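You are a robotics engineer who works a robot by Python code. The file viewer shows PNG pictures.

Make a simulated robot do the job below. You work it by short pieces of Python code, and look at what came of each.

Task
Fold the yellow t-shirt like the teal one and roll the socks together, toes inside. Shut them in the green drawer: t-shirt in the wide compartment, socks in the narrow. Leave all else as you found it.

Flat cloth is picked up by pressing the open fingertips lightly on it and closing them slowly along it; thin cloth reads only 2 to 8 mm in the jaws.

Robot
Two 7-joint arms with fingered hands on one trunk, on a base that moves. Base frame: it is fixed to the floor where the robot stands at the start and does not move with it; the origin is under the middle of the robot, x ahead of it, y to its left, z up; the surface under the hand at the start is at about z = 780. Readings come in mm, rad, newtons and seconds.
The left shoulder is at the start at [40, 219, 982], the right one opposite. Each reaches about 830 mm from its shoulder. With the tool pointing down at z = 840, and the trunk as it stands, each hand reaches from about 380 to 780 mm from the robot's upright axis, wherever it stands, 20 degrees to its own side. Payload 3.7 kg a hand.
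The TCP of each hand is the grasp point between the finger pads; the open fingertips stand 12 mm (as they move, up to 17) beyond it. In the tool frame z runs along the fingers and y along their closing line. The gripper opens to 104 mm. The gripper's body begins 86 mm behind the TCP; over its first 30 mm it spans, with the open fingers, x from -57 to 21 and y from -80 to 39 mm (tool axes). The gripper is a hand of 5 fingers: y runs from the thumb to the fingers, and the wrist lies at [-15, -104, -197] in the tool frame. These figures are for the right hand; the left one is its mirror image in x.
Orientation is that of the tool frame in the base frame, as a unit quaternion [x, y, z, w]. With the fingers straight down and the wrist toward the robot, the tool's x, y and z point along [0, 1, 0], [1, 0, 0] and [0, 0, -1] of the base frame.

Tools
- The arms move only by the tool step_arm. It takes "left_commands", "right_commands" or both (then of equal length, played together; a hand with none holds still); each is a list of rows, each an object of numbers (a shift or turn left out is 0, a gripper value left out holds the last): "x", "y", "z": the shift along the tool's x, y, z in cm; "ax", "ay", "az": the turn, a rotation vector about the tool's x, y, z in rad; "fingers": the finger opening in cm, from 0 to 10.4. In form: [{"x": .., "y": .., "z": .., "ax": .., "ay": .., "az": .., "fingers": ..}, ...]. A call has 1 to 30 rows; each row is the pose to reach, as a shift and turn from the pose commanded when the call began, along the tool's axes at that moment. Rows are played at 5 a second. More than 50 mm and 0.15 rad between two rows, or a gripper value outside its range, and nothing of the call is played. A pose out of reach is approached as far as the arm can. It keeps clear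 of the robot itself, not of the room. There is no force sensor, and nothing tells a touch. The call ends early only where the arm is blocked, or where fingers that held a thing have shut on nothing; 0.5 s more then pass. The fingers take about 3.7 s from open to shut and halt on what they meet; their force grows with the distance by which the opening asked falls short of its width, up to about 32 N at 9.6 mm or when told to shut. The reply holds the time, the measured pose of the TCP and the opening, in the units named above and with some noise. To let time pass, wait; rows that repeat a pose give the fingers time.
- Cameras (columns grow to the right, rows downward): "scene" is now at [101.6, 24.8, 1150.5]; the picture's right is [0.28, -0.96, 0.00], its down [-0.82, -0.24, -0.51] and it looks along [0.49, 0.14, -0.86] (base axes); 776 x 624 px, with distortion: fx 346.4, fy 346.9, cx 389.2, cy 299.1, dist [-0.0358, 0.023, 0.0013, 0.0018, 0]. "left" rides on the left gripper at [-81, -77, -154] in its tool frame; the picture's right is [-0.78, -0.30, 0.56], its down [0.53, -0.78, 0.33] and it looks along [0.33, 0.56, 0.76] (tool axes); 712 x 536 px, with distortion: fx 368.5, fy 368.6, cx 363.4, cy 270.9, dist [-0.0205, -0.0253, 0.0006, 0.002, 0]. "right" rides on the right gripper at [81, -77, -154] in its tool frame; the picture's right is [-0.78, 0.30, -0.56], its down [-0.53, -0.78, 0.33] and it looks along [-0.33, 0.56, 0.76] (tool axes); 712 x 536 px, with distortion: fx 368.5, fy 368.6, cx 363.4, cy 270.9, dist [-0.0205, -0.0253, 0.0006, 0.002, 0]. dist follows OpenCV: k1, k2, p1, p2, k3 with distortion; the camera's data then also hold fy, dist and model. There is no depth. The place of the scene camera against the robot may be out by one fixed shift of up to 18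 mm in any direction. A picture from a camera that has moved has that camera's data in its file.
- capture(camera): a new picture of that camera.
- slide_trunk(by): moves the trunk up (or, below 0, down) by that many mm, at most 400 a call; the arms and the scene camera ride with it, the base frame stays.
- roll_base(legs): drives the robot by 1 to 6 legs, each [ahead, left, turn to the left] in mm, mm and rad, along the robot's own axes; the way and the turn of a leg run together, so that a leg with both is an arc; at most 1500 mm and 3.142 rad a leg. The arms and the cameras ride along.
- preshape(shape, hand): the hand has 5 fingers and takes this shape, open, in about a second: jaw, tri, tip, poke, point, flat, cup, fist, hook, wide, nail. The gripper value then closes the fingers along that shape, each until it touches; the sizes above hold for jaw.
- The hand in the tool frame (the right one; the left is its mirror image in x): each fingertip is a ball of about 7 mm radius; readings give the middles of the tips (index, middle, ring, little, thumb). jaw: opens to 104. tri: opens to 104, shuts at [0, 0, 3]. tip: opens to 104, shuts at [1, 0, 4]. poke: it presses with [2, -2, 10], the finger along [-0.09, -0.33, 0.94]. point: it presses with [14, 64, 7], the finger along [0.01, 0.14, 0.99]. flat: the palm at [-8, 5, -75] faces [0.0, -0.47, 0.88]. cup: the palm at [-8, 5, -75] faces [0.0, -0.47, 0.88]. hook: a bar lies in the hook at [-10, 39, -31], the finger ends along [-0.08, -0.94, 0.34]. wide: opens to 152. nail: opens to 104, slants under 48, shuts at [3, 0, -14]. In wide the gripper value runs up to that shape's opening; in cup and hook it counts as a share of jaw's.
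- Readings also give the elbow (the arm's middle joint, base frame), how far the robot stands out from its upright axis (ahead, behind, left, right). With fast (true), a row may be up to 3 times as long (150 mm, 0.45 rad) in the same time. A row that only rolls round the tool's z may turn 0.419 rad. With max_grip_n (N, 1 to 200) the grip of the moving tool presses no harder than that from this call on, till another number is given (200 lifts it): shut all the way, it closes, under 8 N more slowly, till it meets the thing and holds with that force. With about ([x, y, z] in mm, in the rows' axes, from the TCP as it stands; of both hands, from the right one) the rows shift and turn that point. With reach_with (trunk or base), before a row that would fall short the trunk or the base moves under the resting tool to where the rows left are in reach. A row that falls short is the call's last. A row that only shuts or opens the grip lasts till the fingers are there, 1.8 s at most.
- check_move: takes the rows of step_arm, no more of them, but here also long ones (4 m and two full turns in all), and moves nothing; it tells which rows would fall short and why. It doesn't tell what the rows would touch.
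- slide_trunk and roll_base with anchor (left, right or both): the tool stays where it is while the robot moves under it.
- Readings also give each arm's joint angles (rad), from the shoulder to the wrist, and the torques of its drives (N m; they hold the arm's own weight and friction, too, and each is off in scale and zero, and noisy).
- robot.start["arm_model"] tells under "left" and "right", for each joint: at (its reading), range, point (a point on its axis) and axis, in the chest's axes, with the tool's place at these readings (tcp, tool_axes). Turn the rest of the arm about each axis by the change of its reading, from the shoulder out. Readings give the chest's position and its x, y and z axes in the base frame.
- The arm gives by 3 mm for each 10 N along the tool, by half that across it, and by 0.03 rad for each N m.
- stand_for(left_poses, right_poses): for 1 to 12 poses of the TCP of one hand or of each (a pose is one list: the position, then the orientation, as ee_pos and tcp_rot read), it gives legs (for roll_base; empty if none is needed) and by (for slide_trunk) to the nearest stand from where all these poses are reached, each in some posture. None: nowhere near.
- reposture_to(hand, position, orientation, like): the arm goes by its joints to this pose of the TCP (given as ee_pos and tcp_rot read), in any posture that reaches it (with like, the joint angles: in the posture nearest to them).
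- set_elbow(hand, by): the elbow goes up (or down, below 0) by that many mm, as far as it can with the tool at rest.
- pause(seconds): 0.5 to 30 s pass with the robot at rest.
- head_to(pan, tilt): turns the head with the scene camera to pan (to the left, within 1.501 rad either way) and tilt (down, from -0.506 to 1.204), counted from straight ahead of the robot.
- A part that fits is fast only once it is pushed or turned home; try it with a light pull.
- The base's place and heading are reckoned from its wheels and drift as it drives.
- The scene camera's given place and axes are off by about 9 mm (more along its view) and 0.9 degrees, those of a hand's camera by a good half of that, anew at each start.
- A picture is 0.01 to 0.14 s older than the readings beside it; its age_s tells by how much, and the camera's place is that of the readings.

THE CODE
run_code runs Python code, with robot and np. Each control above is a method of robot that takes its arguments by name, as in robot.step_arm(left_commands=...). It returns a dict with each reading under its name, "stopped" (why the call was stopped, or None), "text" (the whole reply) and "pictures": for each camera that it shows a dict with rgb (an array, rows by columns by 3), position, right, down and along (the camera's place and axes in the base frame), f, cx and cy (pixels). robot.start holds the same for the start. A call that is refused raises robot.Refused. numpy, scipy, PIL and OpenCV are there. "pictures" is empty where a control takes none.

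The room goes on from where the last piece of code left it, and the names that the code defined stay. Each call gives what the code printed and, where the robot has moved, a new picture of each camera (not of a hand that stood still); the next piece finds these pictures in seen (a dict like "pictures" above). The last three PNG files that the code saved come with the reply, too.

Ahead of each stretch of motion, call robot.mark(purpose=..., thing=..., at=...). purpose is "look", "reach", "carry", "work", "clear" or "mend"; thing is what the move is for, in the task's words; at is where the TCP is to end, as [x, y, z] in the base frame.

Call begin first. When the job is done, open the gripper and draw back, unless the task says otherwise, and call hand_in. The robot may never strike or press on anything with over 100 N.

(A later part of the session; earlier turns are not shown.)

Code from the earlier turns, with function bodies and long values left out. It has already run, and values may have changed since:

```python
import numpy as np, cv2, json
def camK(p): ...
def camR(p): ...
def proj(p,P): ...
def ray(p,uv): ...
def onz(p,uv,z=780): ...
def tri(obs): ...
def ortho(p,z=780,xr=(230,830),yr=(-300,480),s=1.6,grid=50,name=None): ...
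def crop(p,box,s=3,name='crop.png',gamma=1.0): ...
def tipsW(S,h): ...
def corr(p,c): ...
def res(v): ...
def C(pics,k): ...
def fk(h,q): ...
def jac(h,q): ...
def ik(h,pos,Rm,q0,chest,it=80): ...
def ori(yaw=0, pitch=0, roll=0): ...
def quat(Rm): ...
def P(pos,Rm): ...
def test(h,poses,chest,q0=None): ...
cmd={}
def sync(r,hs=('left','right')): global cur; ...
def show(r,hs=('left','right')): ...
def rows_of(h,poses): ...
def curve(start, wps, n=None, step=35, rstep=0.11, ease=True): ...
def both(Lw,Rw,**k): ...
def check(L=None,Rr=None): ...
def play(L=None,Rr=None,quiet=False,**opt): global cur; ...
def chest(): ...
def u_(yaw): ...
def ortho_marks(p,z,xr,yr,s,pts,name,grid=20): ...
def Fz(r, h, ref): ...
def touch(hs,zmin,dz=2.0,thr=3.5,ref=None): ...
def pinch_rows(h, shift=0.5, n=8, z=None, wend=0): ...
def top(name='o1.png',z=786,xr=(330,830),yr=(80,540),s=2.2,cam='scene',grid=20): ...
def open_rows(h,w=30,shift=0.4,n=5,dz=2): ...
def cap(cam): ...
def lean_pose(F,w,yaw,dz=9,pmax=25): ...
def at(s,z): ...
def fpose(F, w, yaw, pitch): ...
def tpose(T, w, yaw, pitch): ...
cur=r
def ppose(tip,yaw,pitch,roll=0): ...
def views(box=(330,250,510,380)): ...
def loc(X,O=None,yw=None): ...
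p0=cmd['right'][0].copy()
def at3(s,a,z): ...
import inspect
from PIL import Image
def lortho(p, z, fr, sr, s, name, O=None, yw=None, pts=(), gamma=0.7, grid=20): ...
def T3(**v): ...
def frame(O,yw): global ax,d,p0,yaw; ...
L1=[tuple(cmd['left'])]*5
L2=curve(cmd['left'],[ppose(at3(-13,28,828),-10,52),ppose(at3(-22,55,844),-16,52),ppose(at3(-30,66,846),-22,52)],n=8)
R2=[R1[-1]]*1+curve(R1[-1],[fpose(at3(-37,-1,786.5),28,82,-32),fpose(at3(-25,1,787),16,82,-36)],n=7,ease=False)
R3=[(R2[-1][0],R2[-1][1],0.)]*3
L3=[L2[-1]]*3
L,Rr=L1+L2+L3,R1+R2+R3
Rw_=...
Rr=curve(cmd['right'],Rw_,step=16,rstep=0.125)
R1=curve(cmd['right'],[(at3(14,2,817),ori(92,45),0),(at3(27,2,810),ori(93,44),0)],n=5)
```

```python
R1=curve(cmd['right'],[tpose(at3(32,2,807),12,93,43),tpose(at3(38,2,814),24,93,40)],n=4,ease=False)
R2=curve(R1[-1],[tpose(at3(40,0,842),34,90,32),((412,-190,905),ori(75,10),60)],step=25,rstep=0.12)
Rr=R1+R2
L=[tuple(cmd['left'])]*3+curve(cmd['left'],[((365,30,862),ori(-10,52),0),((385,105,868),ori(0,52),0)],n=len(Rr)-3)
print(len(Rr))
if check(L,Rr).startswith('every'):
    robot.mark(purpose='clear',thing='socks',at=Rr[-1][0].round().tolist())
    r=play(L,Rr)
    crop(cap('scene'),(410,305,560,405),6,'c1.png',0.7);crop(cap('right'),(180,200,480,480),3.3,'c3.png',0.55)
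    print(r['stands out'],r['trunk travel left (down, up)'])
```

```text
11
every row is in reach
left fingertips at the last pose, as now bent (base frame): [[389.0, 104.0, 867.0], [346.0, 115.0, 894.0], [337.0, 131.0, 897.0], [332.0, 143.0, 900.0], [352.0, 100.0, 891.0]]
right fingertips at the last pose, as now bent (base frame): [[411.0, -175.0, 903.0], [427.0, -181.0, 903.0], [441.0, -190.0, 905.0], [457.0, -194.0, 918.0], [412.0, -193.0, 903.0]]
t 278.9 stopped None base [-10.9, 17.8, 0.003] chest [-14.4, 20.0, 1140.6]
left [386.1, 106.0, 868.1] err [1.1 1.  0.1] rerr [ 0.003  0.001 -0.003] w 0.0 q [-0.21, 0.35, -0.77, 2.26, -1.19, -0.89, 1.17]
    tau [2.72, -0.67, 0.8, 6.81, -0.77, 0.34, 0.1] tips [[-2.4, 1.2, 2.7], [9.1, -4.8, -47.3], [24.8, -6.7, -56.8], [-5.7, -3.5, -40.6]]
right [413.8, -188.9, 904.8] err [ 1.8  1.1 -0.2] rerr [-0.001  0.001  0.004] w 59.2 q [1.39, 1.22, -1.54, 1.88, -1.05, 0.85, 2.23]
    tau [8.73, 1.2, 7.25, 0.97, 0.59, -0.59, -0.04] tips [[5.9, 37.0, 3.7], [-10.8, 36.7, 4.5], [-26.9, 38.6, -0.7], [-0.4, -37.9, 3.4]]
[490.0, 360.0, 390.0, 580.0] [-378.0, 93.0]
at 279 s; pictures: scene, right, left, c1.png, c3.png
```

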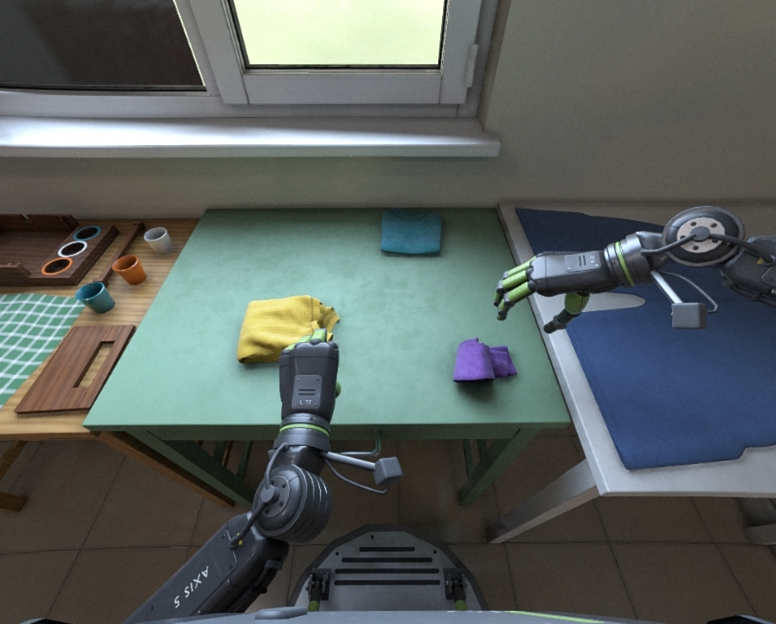

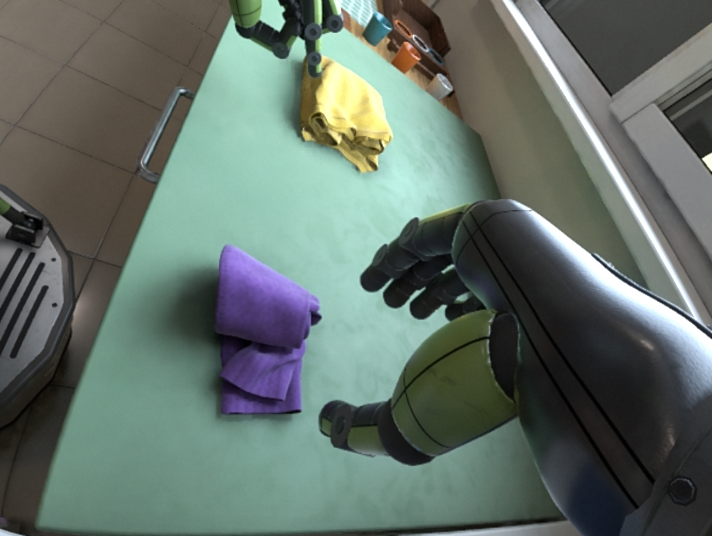

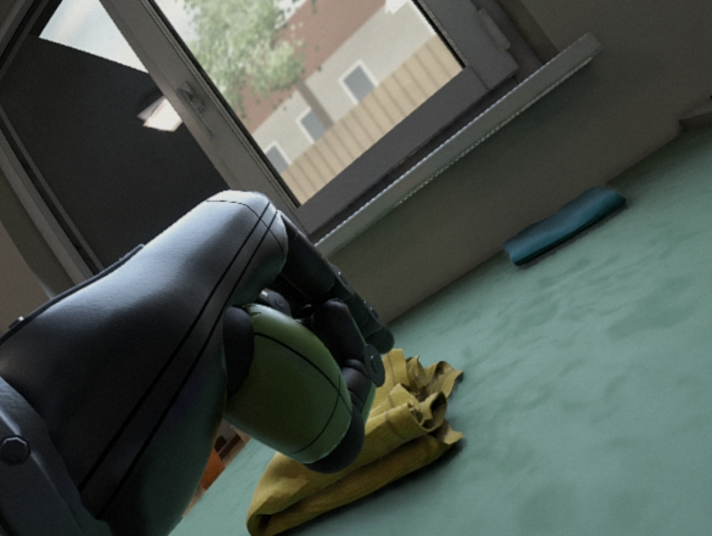

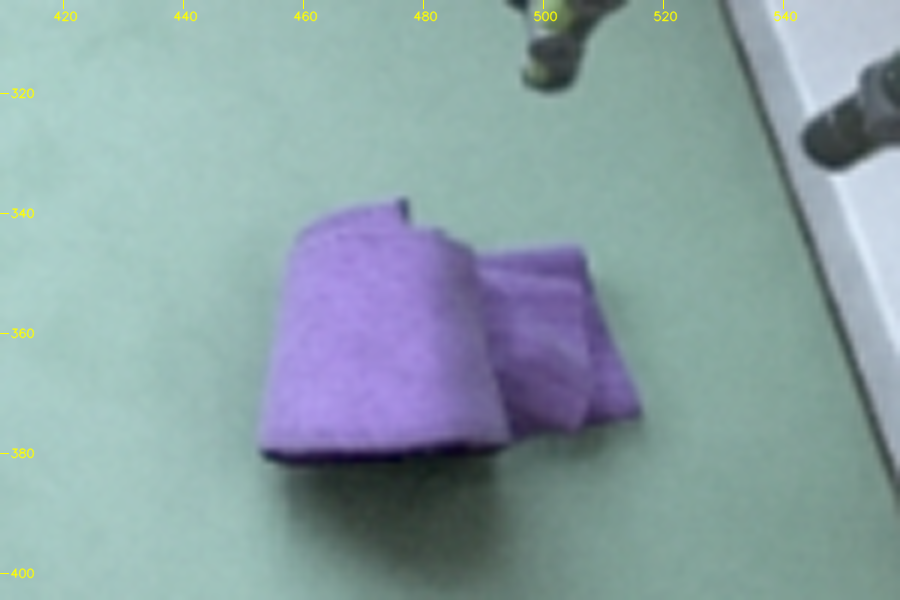

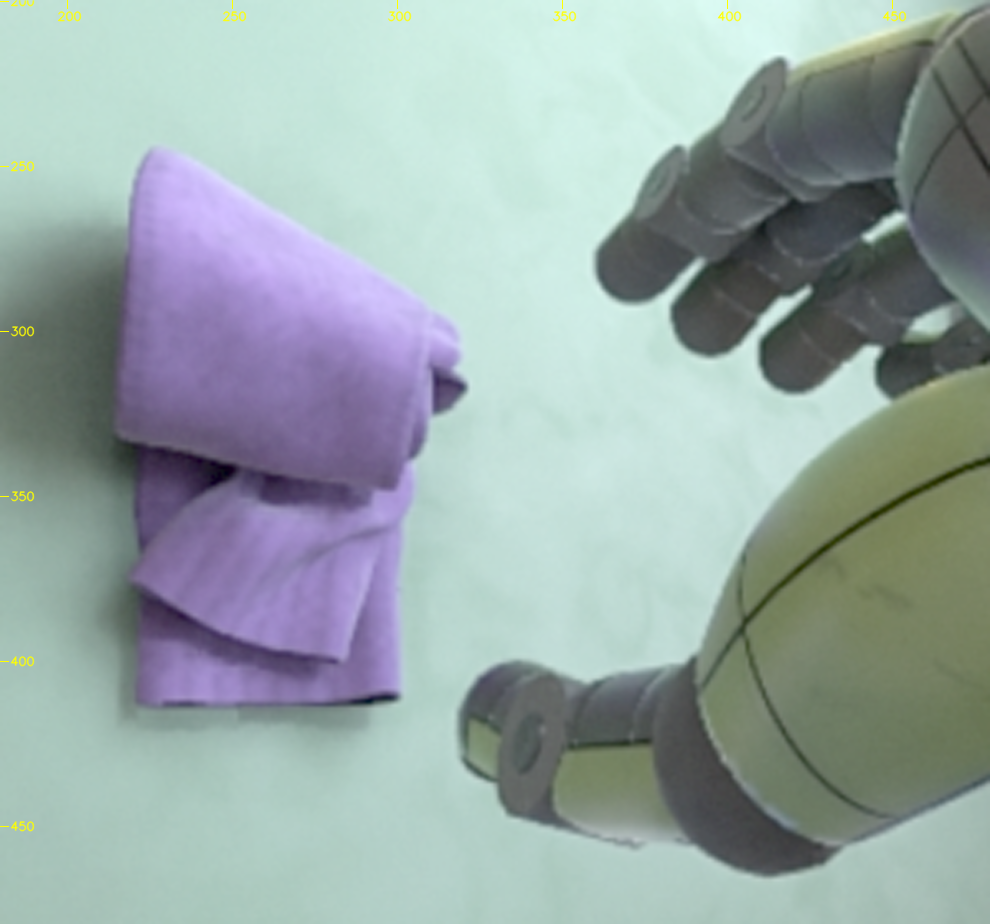

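```python
ps={k:cap(k) for k in ['scene','left','right']}
frame((409,-130),90)
print('rear near',T3(scene=(453,380),right=(226,245)))
print('front near',T3(scene=(494,378),right=(215,331)))
print('front far',T3(scene=(488,347),right=(299,347)))
print('cuffN near',T3(scene=(516,374),right=(221,413)),'far',T3(scene=(506,346),right=(300,411)))
print('tip far',T3(scene=(477,338),right=(320,317)))
a=lortho(ps['scene'],808,(-70,90),(-60,70),4.5,None);b=lortho(ps['right'],808,(-70,90),(-60,70),4.5,None)
Image.fromarray(np.hstack([a,b])).save('c1.png')
```

```text
rear near ('fwd -46 side 45 z 804', [5.0, 5.0])
front near ('fwd 24 side 38 z 801', [3.8, 3.8])
front far ('fwd 23 side -21 z 806', [1.9, 1.9])
cuffN near ('fwd 71 side 18 z 780', [2.7, 2.7]) far ('fwd 63 side -37 z 786', [1.6, 1.6])
tip far ('fwd 2 side -29 z 822', [2.3, 2.3])
at 279 s; pictures: c1.png
```

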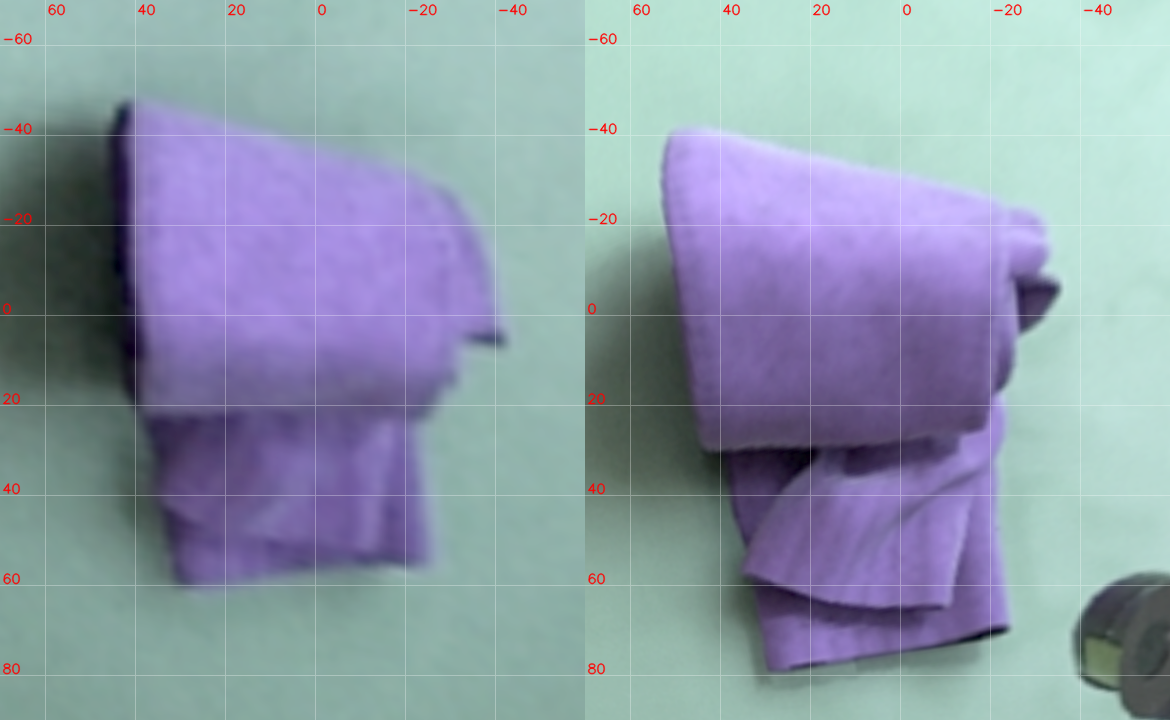

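```python
R1=curve(cmd['right'],[(at3(-5,8,870),ori(82,-20),52),fpose(at3(-60,9,815),46,82,-36),fpose(at3(-54,9,787),44,82,-34)],step=25,rstep=0.13)
R2=curve(R1[-1],[fpose(at3(-38,9,786.5),32,82,-33),fpose(at3(-22,9,787),18,82,-36)],n=7,ease=False)
R3=[(R2[-1][0],R2[-1][1],0.)]*3
Rr=R1+R2+R3
print(len(Rr))
if check(None,Rr).startswith('every'):
    robot.mark(purpose='reach',thing='socks',at=Rr[-1][0].round().tolist())
    r=play(None,Rr,max_grip_n=13)
    print([loc(T,p0) for T in tipsW(r,'right')])
    crop(cap('scene'),(410,305,560,405),6,'c1.png',0.7);crop(cap('right'),(220,220,480,500),3.3,'c3.png',0.55)
```

```text
19
every row is in reach
right fingertips at the last pose, as now bent (base frame): [[398.0, -89.0, 775.0], [415.0, -92.0, 775.0], [431.0, -91.0, 777.0], [448.0, -84.0, 786.0], [396.0, -150.0, 820.0]]
t 283.3 stopped None base [-10.9, 17.8, 0.003] chest [-13.9, 21.2, 1140.0]
right [399.7, -116.4, 800.6] err [1.2 2.1 1. ] rerr [-0.002 -0.003 -0.   ] w 15.6 q [1.54, 0.53, -1.91, 1.74, -1.67, 1.21, 2.95]
    tau [12.93, -0.95, 5.49, 0.41, -0.01, 0.11, -0.03] tips [[4.7, 13.5, 2.8], [-10.4, 13.9, 2.7], [-27.0, 12.0, 1.2], [0.8, -6.8, 0.8]]
['fwd -23 side 13 z 790', 'fwd -22 side -2 z 790', 'fwd -19 side -19 z 793', 'fwd -25 side -36 z 802', 'fwd -8 side 11 z 804']
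at 283 s; pictures: scene, right, c1.png, c3.png
```

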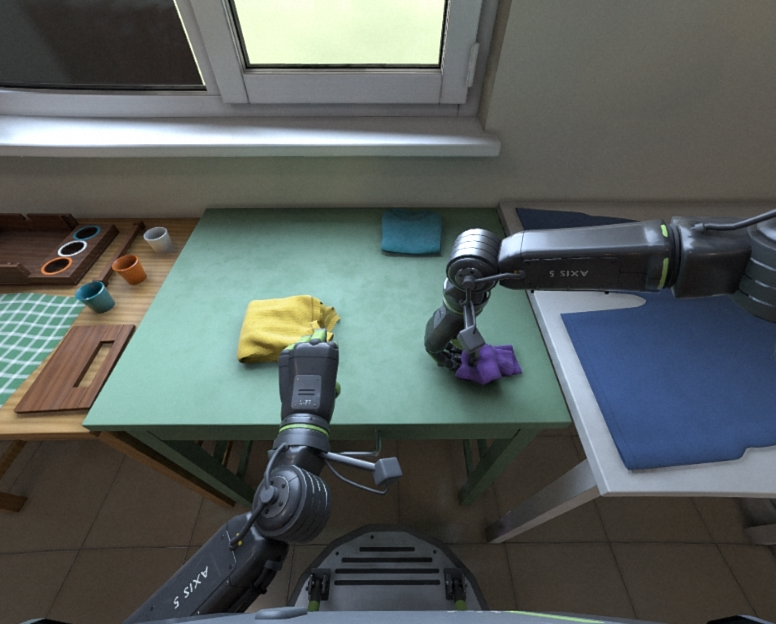

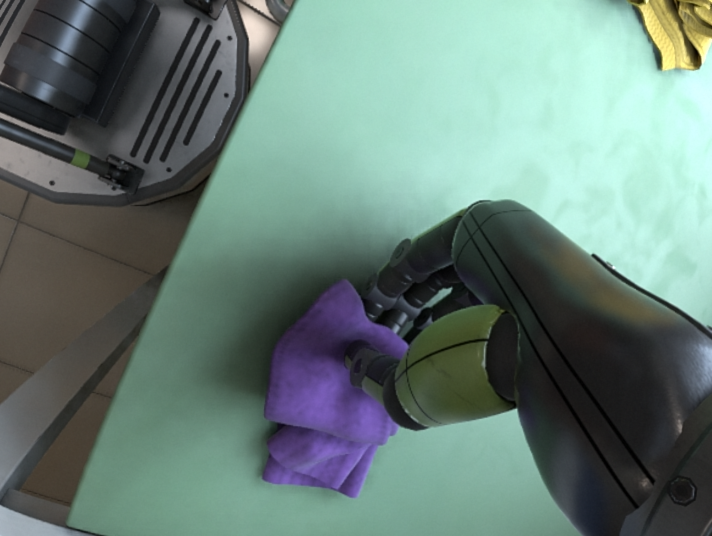

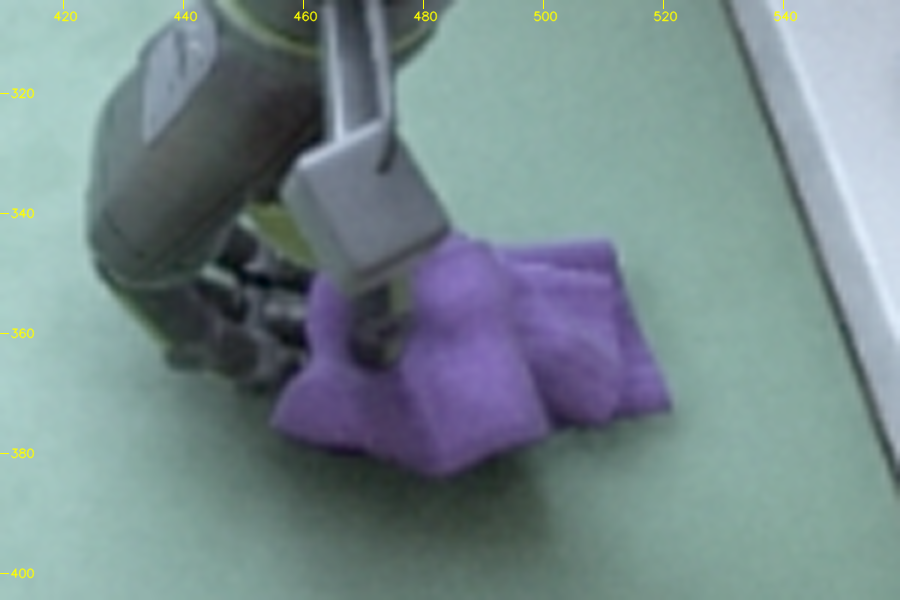

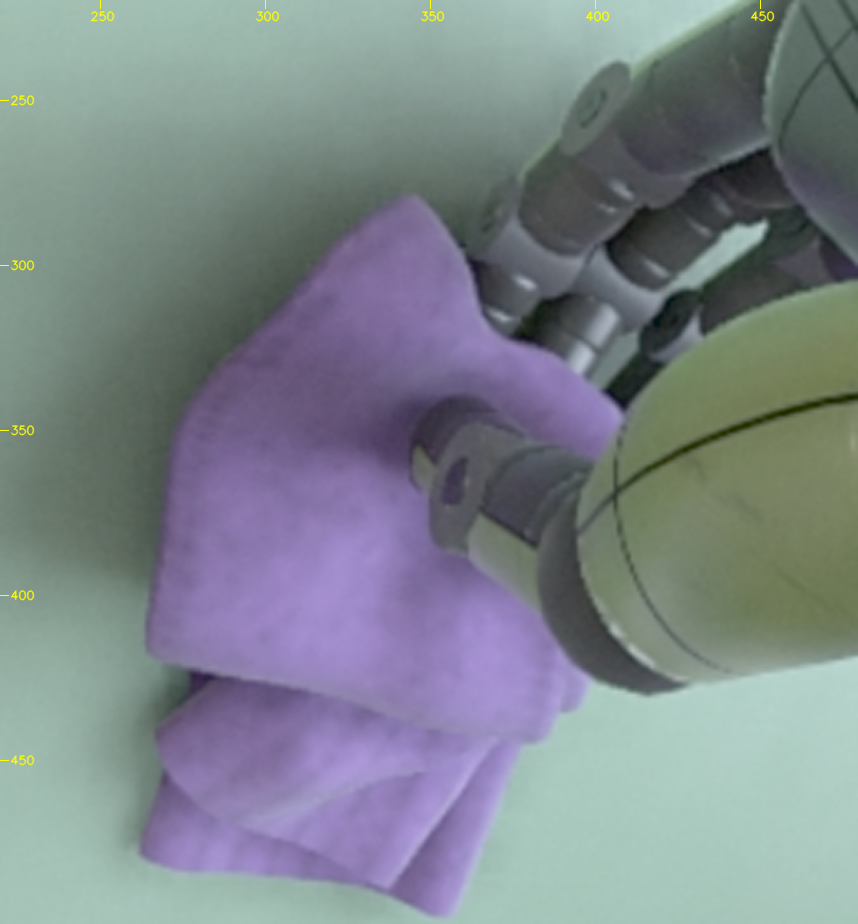

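```python
Rw_=[((394,-80,803),ori(82,-33),0),((388,-44,809),ori(83,-25),0),((387,-66,830),ori(85,0),0),((387,-102,834),ori(88,25),0),((387,-136,818),ori(91,46),0),((387,-146,814),ori(92,47),0)]
Rr=curve(cmd['right'],Rw_,step=18,rstep=0.125)
print(len(Rr))
if check(None,Rr).startswith('every'):
    robot.mark(purpose='work',thing='socks',at=Rr[-1][0].round().tolist())
    r=play(None,Rr)
    frame((388,-146),90)
    crop(cap('scene'),(410,320,560,420),6,'c1.png',0.7);crop(cap('right'),(220,220,480,500),3.3,'c3.png',0.55)
```

```text
18
every row is in reach
right fingertips at the last pose, as now bent (base frame): [[383.0, -134.0, 822.0], [399.0, -133.0, 822.0], [415.0, -135.0, 822.0], [432.0, -143.0, 832.0], [388.0, -149.0, 808.0]]
t 287.5 stopped None base [-10.9, 17.8, 0.003] chest [-14.6, 20.1, 1140.8]
right [387.8, -144.6, 814.5] err [0.8 1.4 0.5] rerr [ 0.001 -0.001  0.002] w 10.4 q [0.65, 0.95, -1.09, 1.39, -0.41, 1.2, 1.2]
    tau [9.74, 4.86, 5.62, 2.35, 0.96, 0.57, 0.02] tips [[6.1, 13.6, 3.9], [-10.7, 12.5, 3.4], [-27.3, 7.9, 1.6], [0.8, -6.0, 1.4]]
at 287 s; pictures: scene, right, c1.png, c3.png
```

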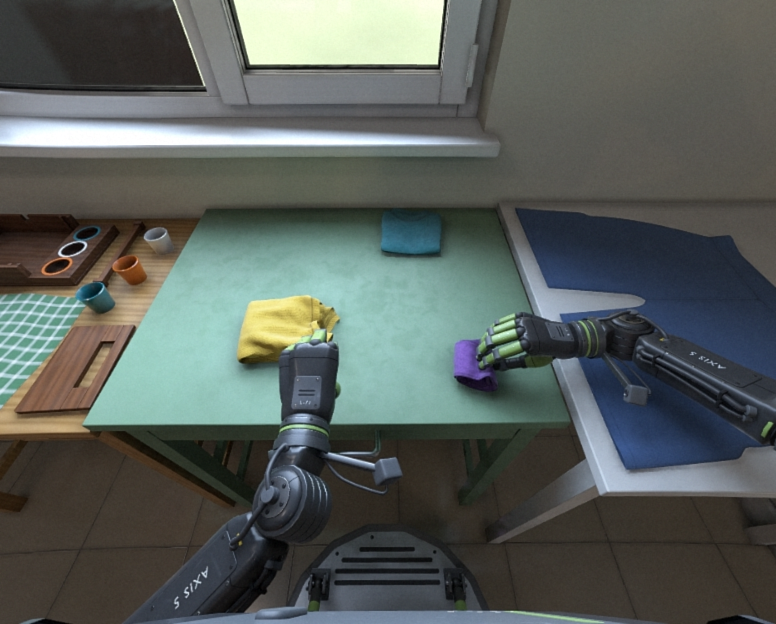

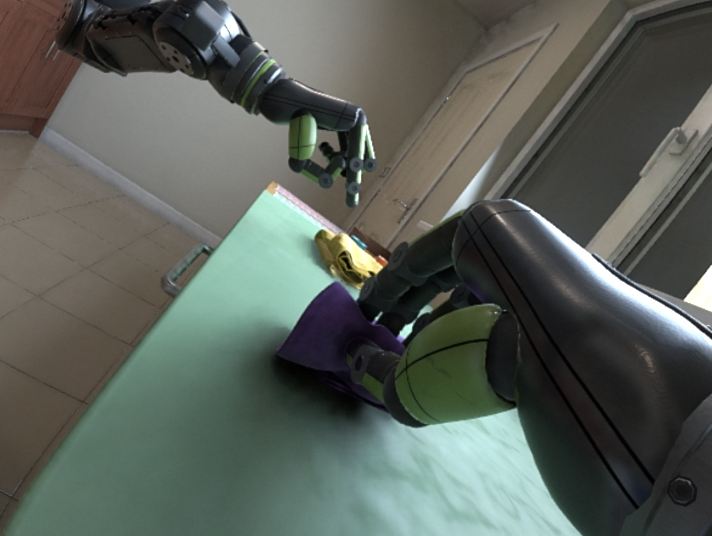

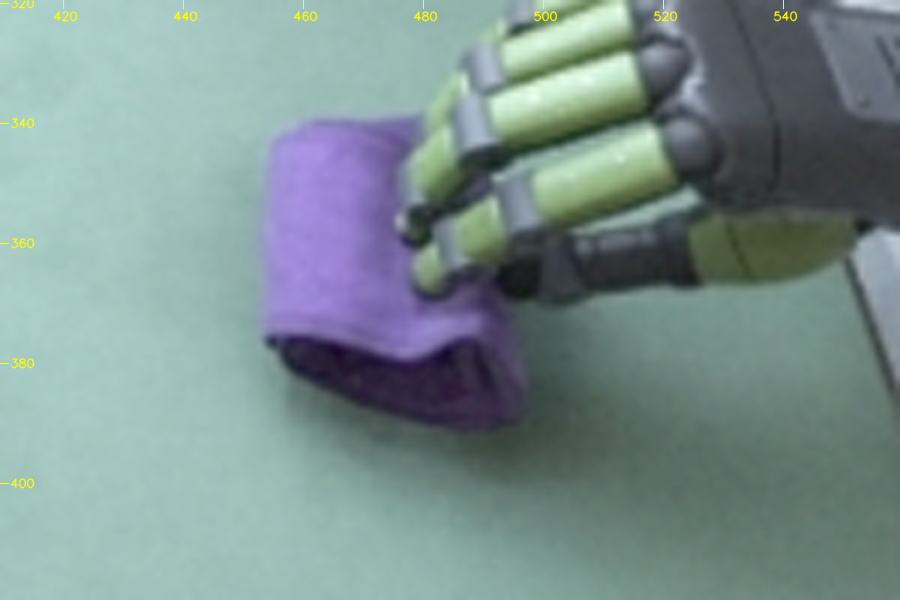

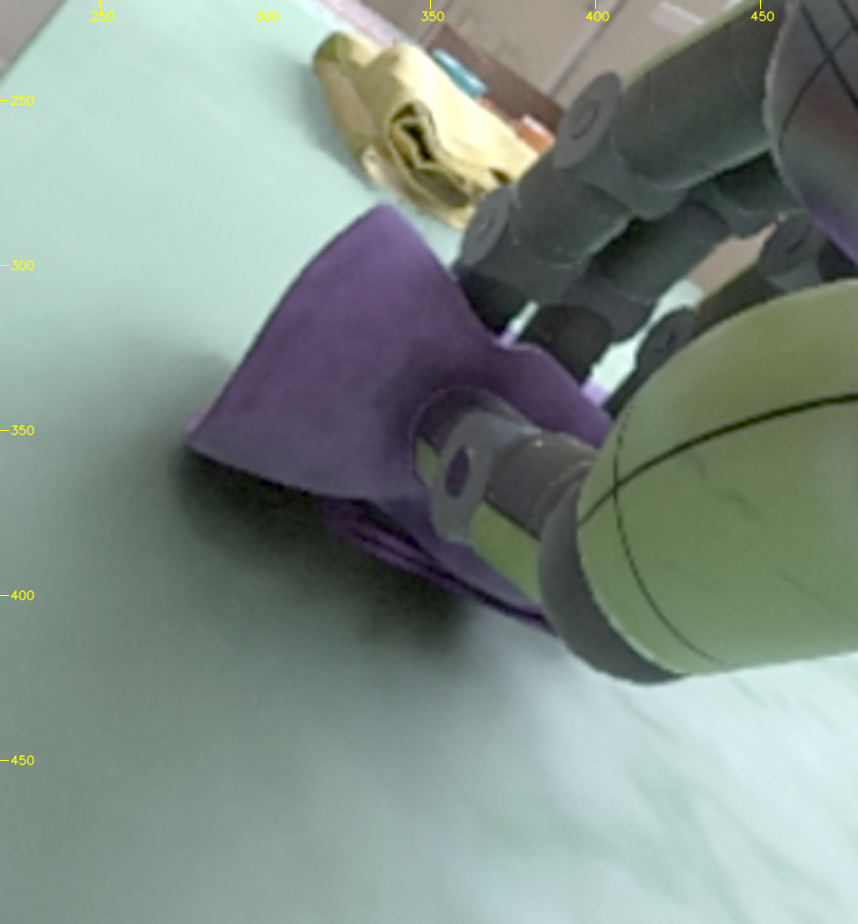

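```python
R1=curve(cmd['right'],[tpose(at3(10,1,807),16,92,45),tpose(at3(19,1,811),30,92,41)],n=4,ease=False)
R2=curve(R1[-1],[tpose(at3(24,0,842),40,90,32),((400,-165,905),ori(75,10),60)],step=25,rstep=0.12)
Rr=R1+R2
if check(None,Rr).startswith('every'):
    robot.mark(purpose='clear',thing='socks',at=Rr[-1][0].round().tolist())
    r=play(None,Rr)
    crop(cap('scene'),(410,320,560,420),6,'c1.png',0.7);crop(cap('right'),(160,200,460,480),3.3,'c3.png',0.55)
```

```text
every row is in reach
right fingertips at the last pose, as now bent (base frame): [[399.0, -150.0, 903.0], [416.0, -154.0, 903.0], [430.0, -163.0, 905.0], [445.0, -169.0, 918.0], [399.0, -169.0, 903.0]]
t 290.2 stopped None base [-10.9, 17.8, 0.003] chest [-14.4, 20.1, 1140.7]
right [401.5, -163.9, 904.6] err [ 1.5  1.1 -0.4] rerr [0.002 0.004 0.005] w 58.8 q [1.19, 1.19, -1.32, 1.96, -1.2, 0.87, 2.37]
    tau [8.7, 2.4, 7.07, 1.37, 0.56, -0.56, -0.03] tips [[7.0, 35.5, 4.2], [-11.6, 37.2, 3.5], [-28.1, 37.3, 0.0], [-1.2, -38.2, 2.7]]
at 290 s; pictures: scene, right, c1.png, c3.png
```

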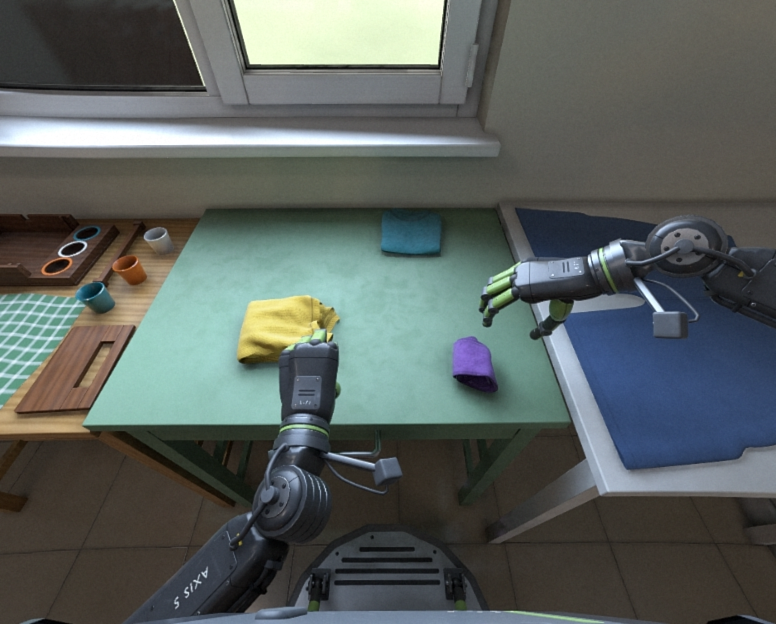

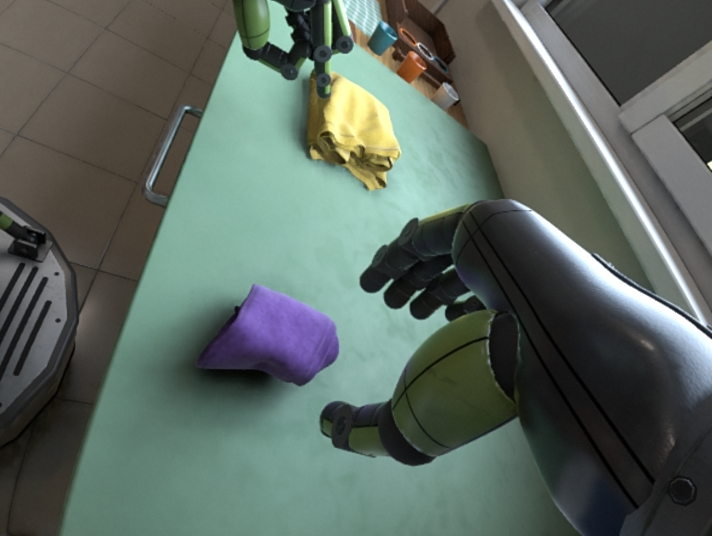

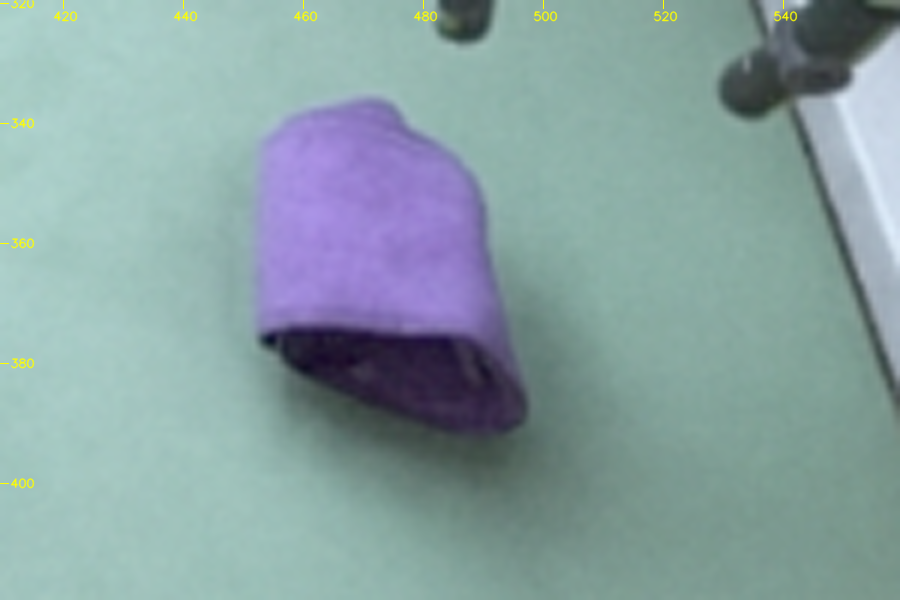

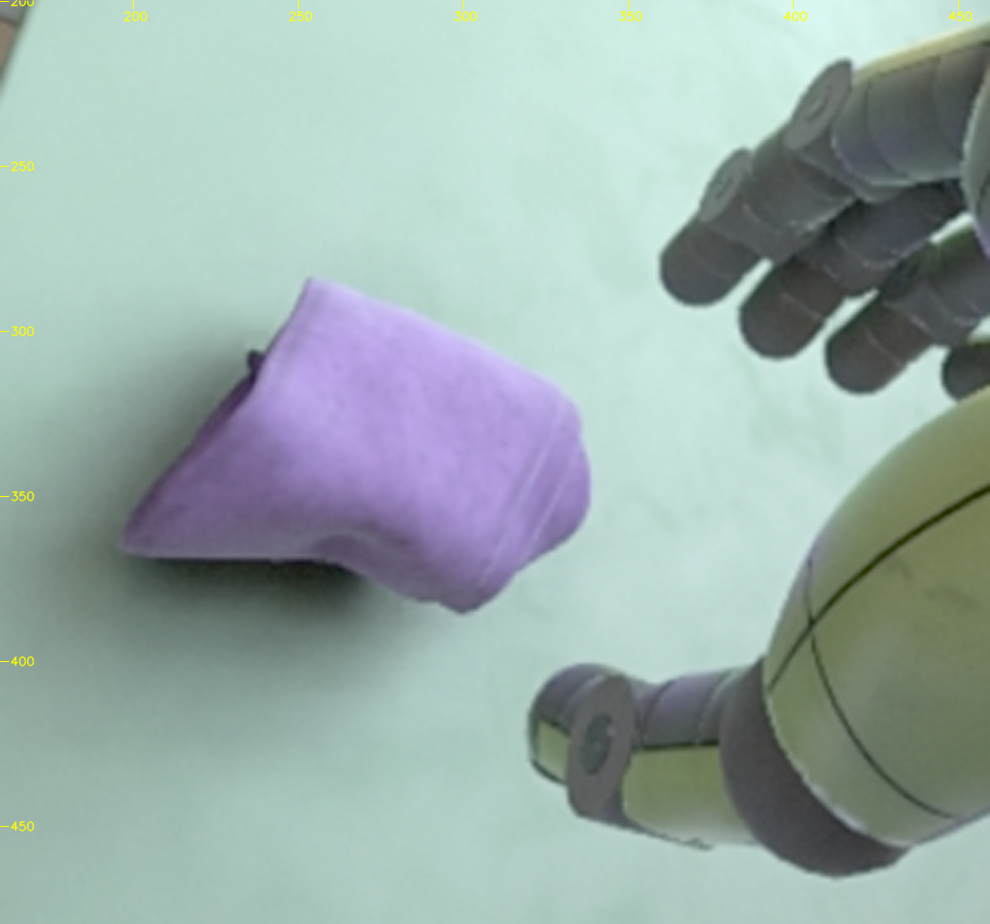

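```python
ps={k:cap(k) for k in ['scene','left','right']}
def TW(**v):
    X,e=tri([(ps[c],uv) for c,uv in v.items()]);return X,e
print('roll rear near',TW(scene=(453,375),right=(254,285)),'front near',TW(scene=(496,389),right=(197,365)),'far',TW(scene=(472,336),right=(337,350)))
crop(ps['scene'],(260,410,410,480),7,'c1.png',0.6);crop(ps['right'],(120,85,240,225),6,'c3.png',0.6)
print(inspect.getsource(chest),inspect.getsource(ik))
```

```text
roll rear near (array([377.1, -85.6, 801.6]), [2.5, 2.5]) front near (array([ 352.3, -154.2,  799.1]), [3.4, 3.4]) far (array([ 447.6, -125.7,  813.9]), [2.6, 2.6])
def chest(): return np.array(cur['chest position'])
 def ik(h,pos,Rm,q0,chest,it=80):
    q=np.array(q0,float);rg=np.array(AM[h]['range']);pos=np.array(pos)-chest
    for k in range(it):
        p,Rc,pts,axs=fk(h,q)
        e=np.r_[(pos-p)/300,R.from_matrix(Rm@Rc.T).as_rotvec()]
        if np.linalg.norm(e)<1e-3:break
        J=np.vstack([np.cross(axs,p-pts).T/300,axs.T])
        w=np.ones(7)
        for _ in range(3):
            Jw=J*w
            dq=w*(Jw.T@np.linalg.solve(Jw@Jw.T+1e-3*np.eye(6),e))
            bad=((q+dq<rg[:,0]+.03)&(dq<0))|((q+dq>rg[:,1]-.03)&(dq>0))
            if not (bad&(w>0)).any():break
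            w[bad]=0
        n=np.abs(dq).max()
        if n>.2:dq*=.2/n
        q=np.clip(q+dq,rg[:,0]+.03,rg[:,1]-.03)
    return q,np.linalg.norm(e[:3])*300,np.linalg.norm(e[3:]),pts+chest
at 290 s; pictures: c1.png, c3.png
```

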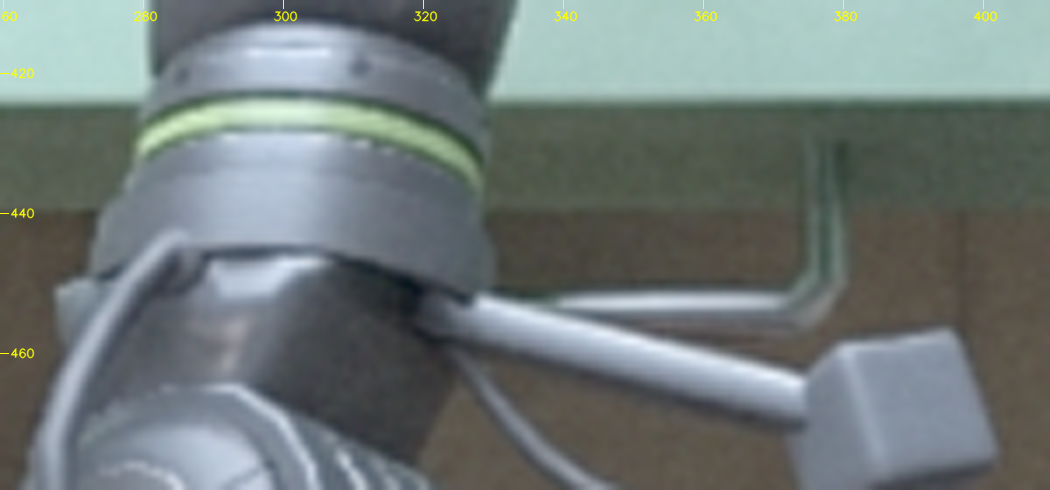

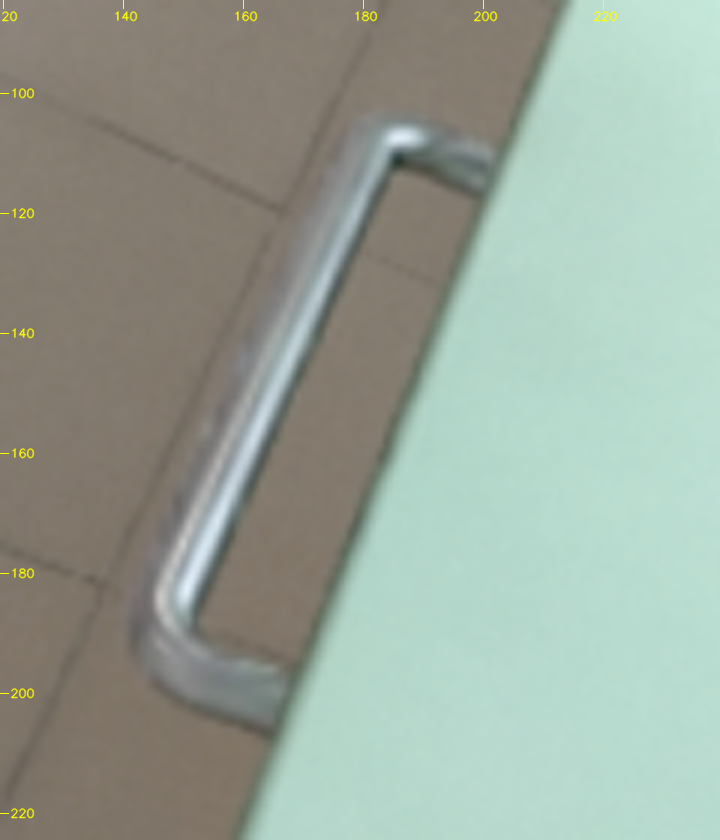

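```python
print(TW(scene=(375,452),right=(148,193)), ps['right']['position'])
for z in (670,690,710,730):
    print(z,np.ravel(onz(ps['right'],(148,193),z)).round(),np.ravel(onz(ps['right'],(183,108),z)).round(),np.ravel(onz(ps['scene'],(375,452),z)).round(),np.ravel(onz(ps['scene'],(287,453),z)).round())
print('edge',np.ravel(onz(ps['right'],(168,200),781.5)),np.ravel(onz(ps['right'],(201,115),781.5)),np.ravel(onz(ps['scene'],(375,424),781.5)))
```

```text
(array([281.9,  43.8, 701.9]), [4.6, 4.6]) [ 299.452 -241.311 1041.327]
670 [276.  67. 670.] [269. 232. 670.] [296.  47. 670.] [293. 206. 670.]
690 [277.  51. 690.] [270. 207. 690.] [290.  46. 690.] [287. 200. 690.]
710 [278.  34. 710.] [272. 181. 710.] [284.  45. 710.] [281. 195. 710.]
730 [280.  18. 730.] [274. 156. 730.] [278.  45. 730.] [275. 189. 730.]
edge [297.935 -24.1   781.5  ] [294.598  93.632 781.5  ] [304.271  44.16  781.5  ]
at 290 s; pictures: none, as the robot has not moved
```

```python
def dry(h,wps,base):
    off=np.array([cur['robot x, y, heading'][0]-base[0],cur['robot x, y, heading'][1]-base[1],(cur['chest position'][2]-base[2]) if len(base)>2 else 0])
    T=[(np.array(p,float)+off,Rm,w) for p,Rm,w in wps]
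    t=robot.check_move(**{h+'_commands':rows_of(h,T)})['text']
    return t.split('\n'+h+' fingertips')[0].replace('\n',' | ')[:420]
for base in [(-290,18),(-290,18,1040),(-330,18),(-330,70,1040)]:
    for pt in (45,60):
        print(base,pt,dry('left',[((220,119,760),ori(0,pt),40),((282,119,700),ori(0,pt),40),((150,119,700),ori(0,pt),40),((60,119,700),ori(0,pt),40),((20,119,700),ori(0,pt),40),((-20,119,700),ori(0,pt),40)],base))
```

```text
(-290, 18) 45 every row is in reach
(-290, 18) 60 every row is in reach
(-290, 18, 1040) 45 every row is in reach
(-290, 18, 1040) 60 every row is in reach
(-330, 18) 45 every row is in reach
(-330, 18) 60 every row is in reach
(-330, 70, 1040) 45 every row is in reach
(-330, 70, 1040) 60 every row is in reach
at 290 s; pictures: scene
```

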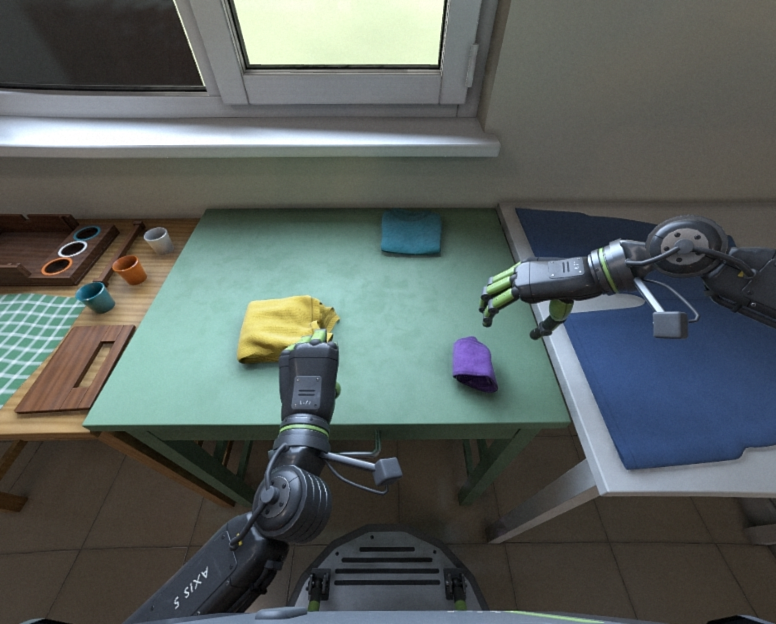

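```python
for base in [(-230,18),(-200,18),(-200,90),(-170,60),(-230,120)]:
    for pt in (45,):
        print(base,pt,dry('left',[((220,119,760),ori(0,pt),40),((282,119,700),ori(0,pt),40),((150,119,700),ori(0,pt),40),((80,119,700),ori(0,pt),40),((50,119,700),ori(0,pt),40),((20,119,700),ori(0,pt),40)],base))
print()
for base in [(-200,90),(-200,90,1050),(-170,120,1050),(-200,160,1050)]:
    print(base,'L -90 +35',dry('left',[((400,250,900),ori(-45,25),60),((478,290,800),ori(-90,35),60)],base))
    print(base,'R roll',dry('right',[((395,-110,860),ori(85,-15),60),((395,-110,800),ori(85,-25),60)],base))
```

```text
(-230, 18) 45 every row is in reach
(-200, 18) 45 every row is in reach
(-200, 90) 45 every row is in reach
(-170, 60) 45 every row is in reach
(-230, 120) 45 every row is in reach

(-200, 90) L -90 +35 left hand would fall short: row 2 (row 2: the arm is stretched; short by 58.0 mm and 0.349 rad; no clear posture reaches the last pose from here; it does with the base 200.0 mm ahead and 0.0 to the left; with reach_with the robot looks for a place from which the rows are in reach)
(-200, 90) R roll every row is in reach
(-200, 90, 1050) L -90 +35 left hand would fall short: row 2 (row 2: the arm is stretched; short by 46.0 mm and 0.279 rad; no clear posture reaches the last pose from here; it does with the base 200.0 mm ahead and 0.0 to the left; with reach_with the robot looks for a place from which the rows are in reach)
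(-200, 90, 1050) R roll every row is in reach
(-170, 120, 1050) L -90 +35 left hand would fall short: row 2 (row 2: the arm is stretched; short by 28.0 mm and 0.175 rad; no clear posture reaches the last pose from here; it does with the base 100.0 mm ahead and 0.0 to the left; it does with the tool turned by [0.367, -0.297, 0.209] rad about the base axes; with reach_with the robot looks for a place from which the rows are in reach)
(-170, 120, 1050) R roll every row is in reach
(-200, 160, 1050) L -90 +35 left hand would fall short: row 2 (row 2: the arm is stretched; short by 39.0 mm and 0.244 rad; no clear posture reaches the last pose from here; it does with the base 200.0 mm ahead and 0.0 to the left; with reach_with the robot looks for a place from which the rows are in reach)
(-200, 160, 1050) R roll every row is in reach
at 290 s; pictures: scene
```

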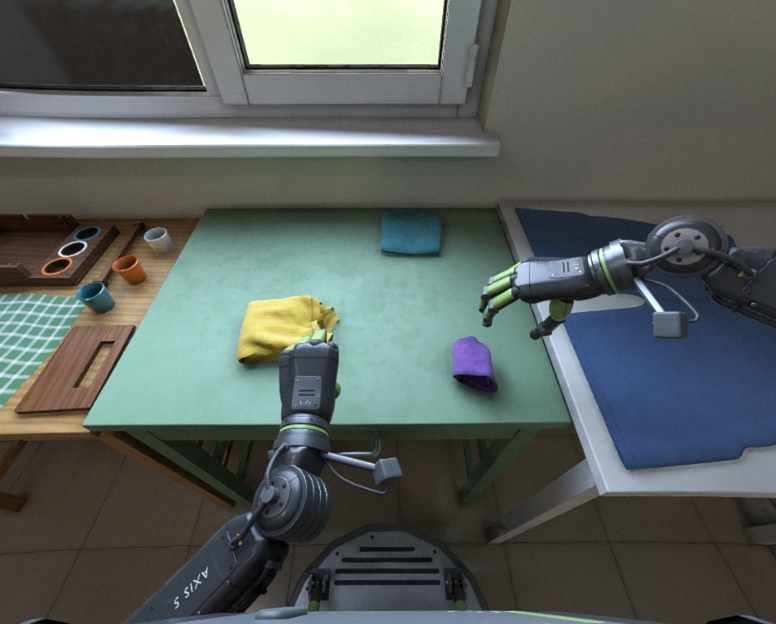

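```python
base=(0,0)
for z in (760,700,640):
    print(z,dry('left',[((300,100,z+50),ori(-45,45),0)]+[((x,0,z),ori(-90,70),0) for x in (250,200,150,100,50,0,-50,-100,-150)],base))
print(cur['chest axes'])
print({k:v for k,v in robot.start.items() if k not in('pictures','arm_model','text')}.keys())
```

```text
760 left hand would fall short: row 8, 9, 10 (row 8: the arm would meet the robot's body; short by 6.0 mm and 0.0 rad; the last pose is in reach with the trunk moved by -250.0 mm; with reach_with the robot looks for a place from which the rows are in reach)
700 left hand would fall short: row 9, 10 (row 9: the arm would meet the robot's body; short by 6.0 mm and 0.0 rad; the last pose is in reach with the trunk moved by -300.0 mm; with reach_with the robot looks for a place from which the rows are in reach)
640 left hand would fall short: row 10 (row 10: the arm would meet the robot's body; short by 5.0 mm and 0.0 rad; no clear posture reaches the last pose from here; it does with the base -71.0 mm ahead and 71.0 to the left; it does with the tool turned by [0.0, 0.087, -0.244] rad about the base axes; with reach_with the robot looks for a place from which the rows are in reach)
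[[1.0, 0.0041, -0.0005], [-0.0041, 1.0, 0.001], [0.0005, -0.001, 1.0]]
dict_keys(['stopped', 'time', 'left_ee_pos', 'left_tcp_rot', 'left_width', 'left_shape', 'left_fingertips', 'left_joint angles', 'left_joint torques', 'left_elbow', 'right_ee_pos', 'right_tcp_rot', 'right_width', 'right_shape', 'right_fingertips', 'right_joint angles', 'right_joint torques', 'right_elbow', 'trunk travel left (down, up)', 'robot x, y, heading', 'stands out', 'chest position', 'chest axes', 'head pan, tilt'])
at 290 s; pictures: scene
```

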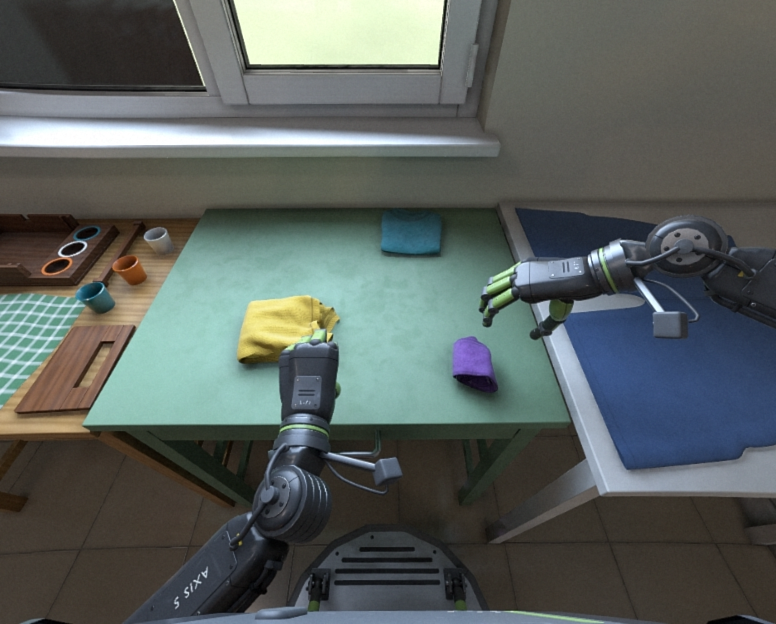

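```python
for base in [(-160,100),(-160,100,1090),(-140,90),(-140,90,1090),(-170,120,1090)]:
    print(base,'pull',dry('left',[((220,130,760),ori(0,45),40),((282,130,700),ori(0,45),40),((150,130,700),ori(0,45),40),((80,130,700),ori(0,45),40),((50,130,700),ori(0,45),40),((20,130,700),ori(0,45),40),((-20,130,700),ori(0,45),40)],base)[:150])
    print(base,'shirt',dry('left',[((400,250,900),ori(-45,25),60),((478,305,810),ori(-78,33,8),60),((478,280,800),ori(-78,36,8),60)],base)[:150])
```

```text
(-160, 100) pull left hand would fall short: row 7 (row 7: the arm would meet the robot's body; short by 20.0 mm and 0.0 rad; no clear posture reaches the last pose fr
(-160, 100) shirt left hand would fall short: row 2, 3 (row 2: the arm is stretched; short by 6.0 mm and 0.017 rad; the last pose is in reach with the trunk moved by -5
(-160, 100, 1090) pull left hand would fall short: row 6, 7 (row 6: the arm would meet the robot's body; short by 20.0 mm and 0.0 rad; no clear posture reaches the last pose
(-160, 100, 1090) shirt every row is in reach
(-140, 90) pull left hand would fall short: row 7 (row 7: the arm would meet the robot's body; short by 40.0 mm and 0.0 rad; no clear posture reaches the last pose fr
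(-140, 90) shirt every row is in reach
(-140, 90, 1090) pull left hand would fall short: row 5, 6, 7 (row 5: the arm would meet the robot's body; short by 10.0 mm and 0.0 rad; no clear posture reaches the last p
(-140, 90, 1090) shirt every row is in reach
(-170, 120, 1090) pull left hand would fall short: row 6, 7 (row 6: the arm would meet the robot's body; short by 9.0 mm and 0.0 rad; no clear posture reaches the last pose 
(-170, 120, 1090) shirt every row is in reach
at 290 s; pictures: scene
```

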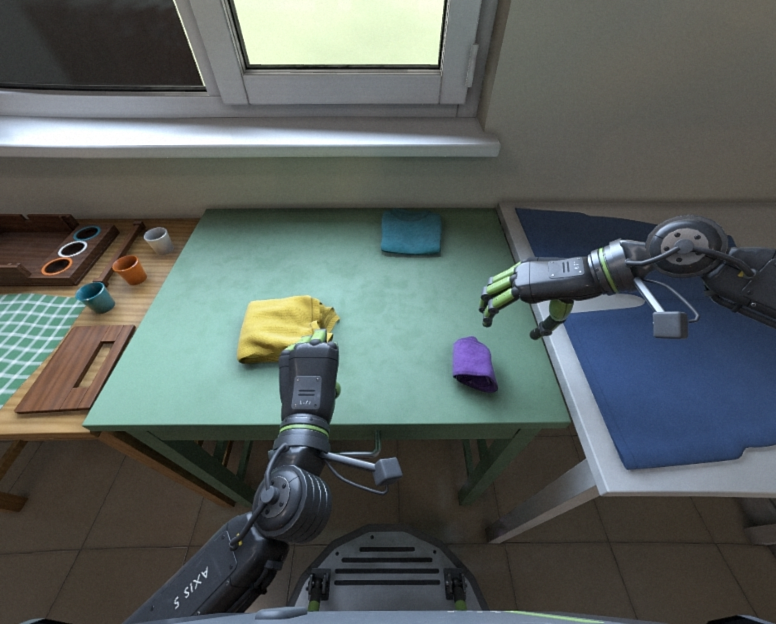

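```python
robot.mark(purpose='reach',thing='green drawer',at=[257,178,868])
r=robot.roll_base(legs=[[-129,72,0]]);sync(r);print(r['stopped'])
r=robot.preshape(shape='jaw',hand='left');sync(r);cmd['left'][2]=104.
show(r)
ps2={k:cap(k) for k in ['scene','left','right']}
crop(ps2['scene'],(300,330,520,470),4.5,'c1.png',0.6)
```

```text
None
t 293.1 stopped None base [-143.5, 89.9, 0.008] chest [-142.7, 91.4, 1140.7]
left [257.4, 178.4, 867.9] err [0. 0. 0.] rerr [0. 0. 0.] w 96.4 q [-0.21, 0.35, -0.77, 2.26, -1.19, -0.89, 1.17]
    tau [2.87, 0.24, 1.15, 7.62, -0.82, 0.56, 0.13] tips [[-3.7, 53.3, 4.4], [10.2, 52.9, 4.8], [28.6, 54.0, 0.8], [-1.5, -56.2, 3.4]]
right [273.6, -91.9, 904.8] err [0. 0. 0.] rerr [0. 0. 0.] w 58.8 q [1.19, 1.19, -1.31, 1.96, -1.19, 0.87, 2.37]
    tau [9.4, 2.11, 6.78, 1.35, 0.5, -0.59, 0.02] tips [[7.0, 35.5, 4.2], [-11.6, 37.2, 3.5], [-28.1, 37.3, 0.0], [-1.2, -38.2, 2.7]]
at 293 s; pictures: scene, right, left, c1.png
```

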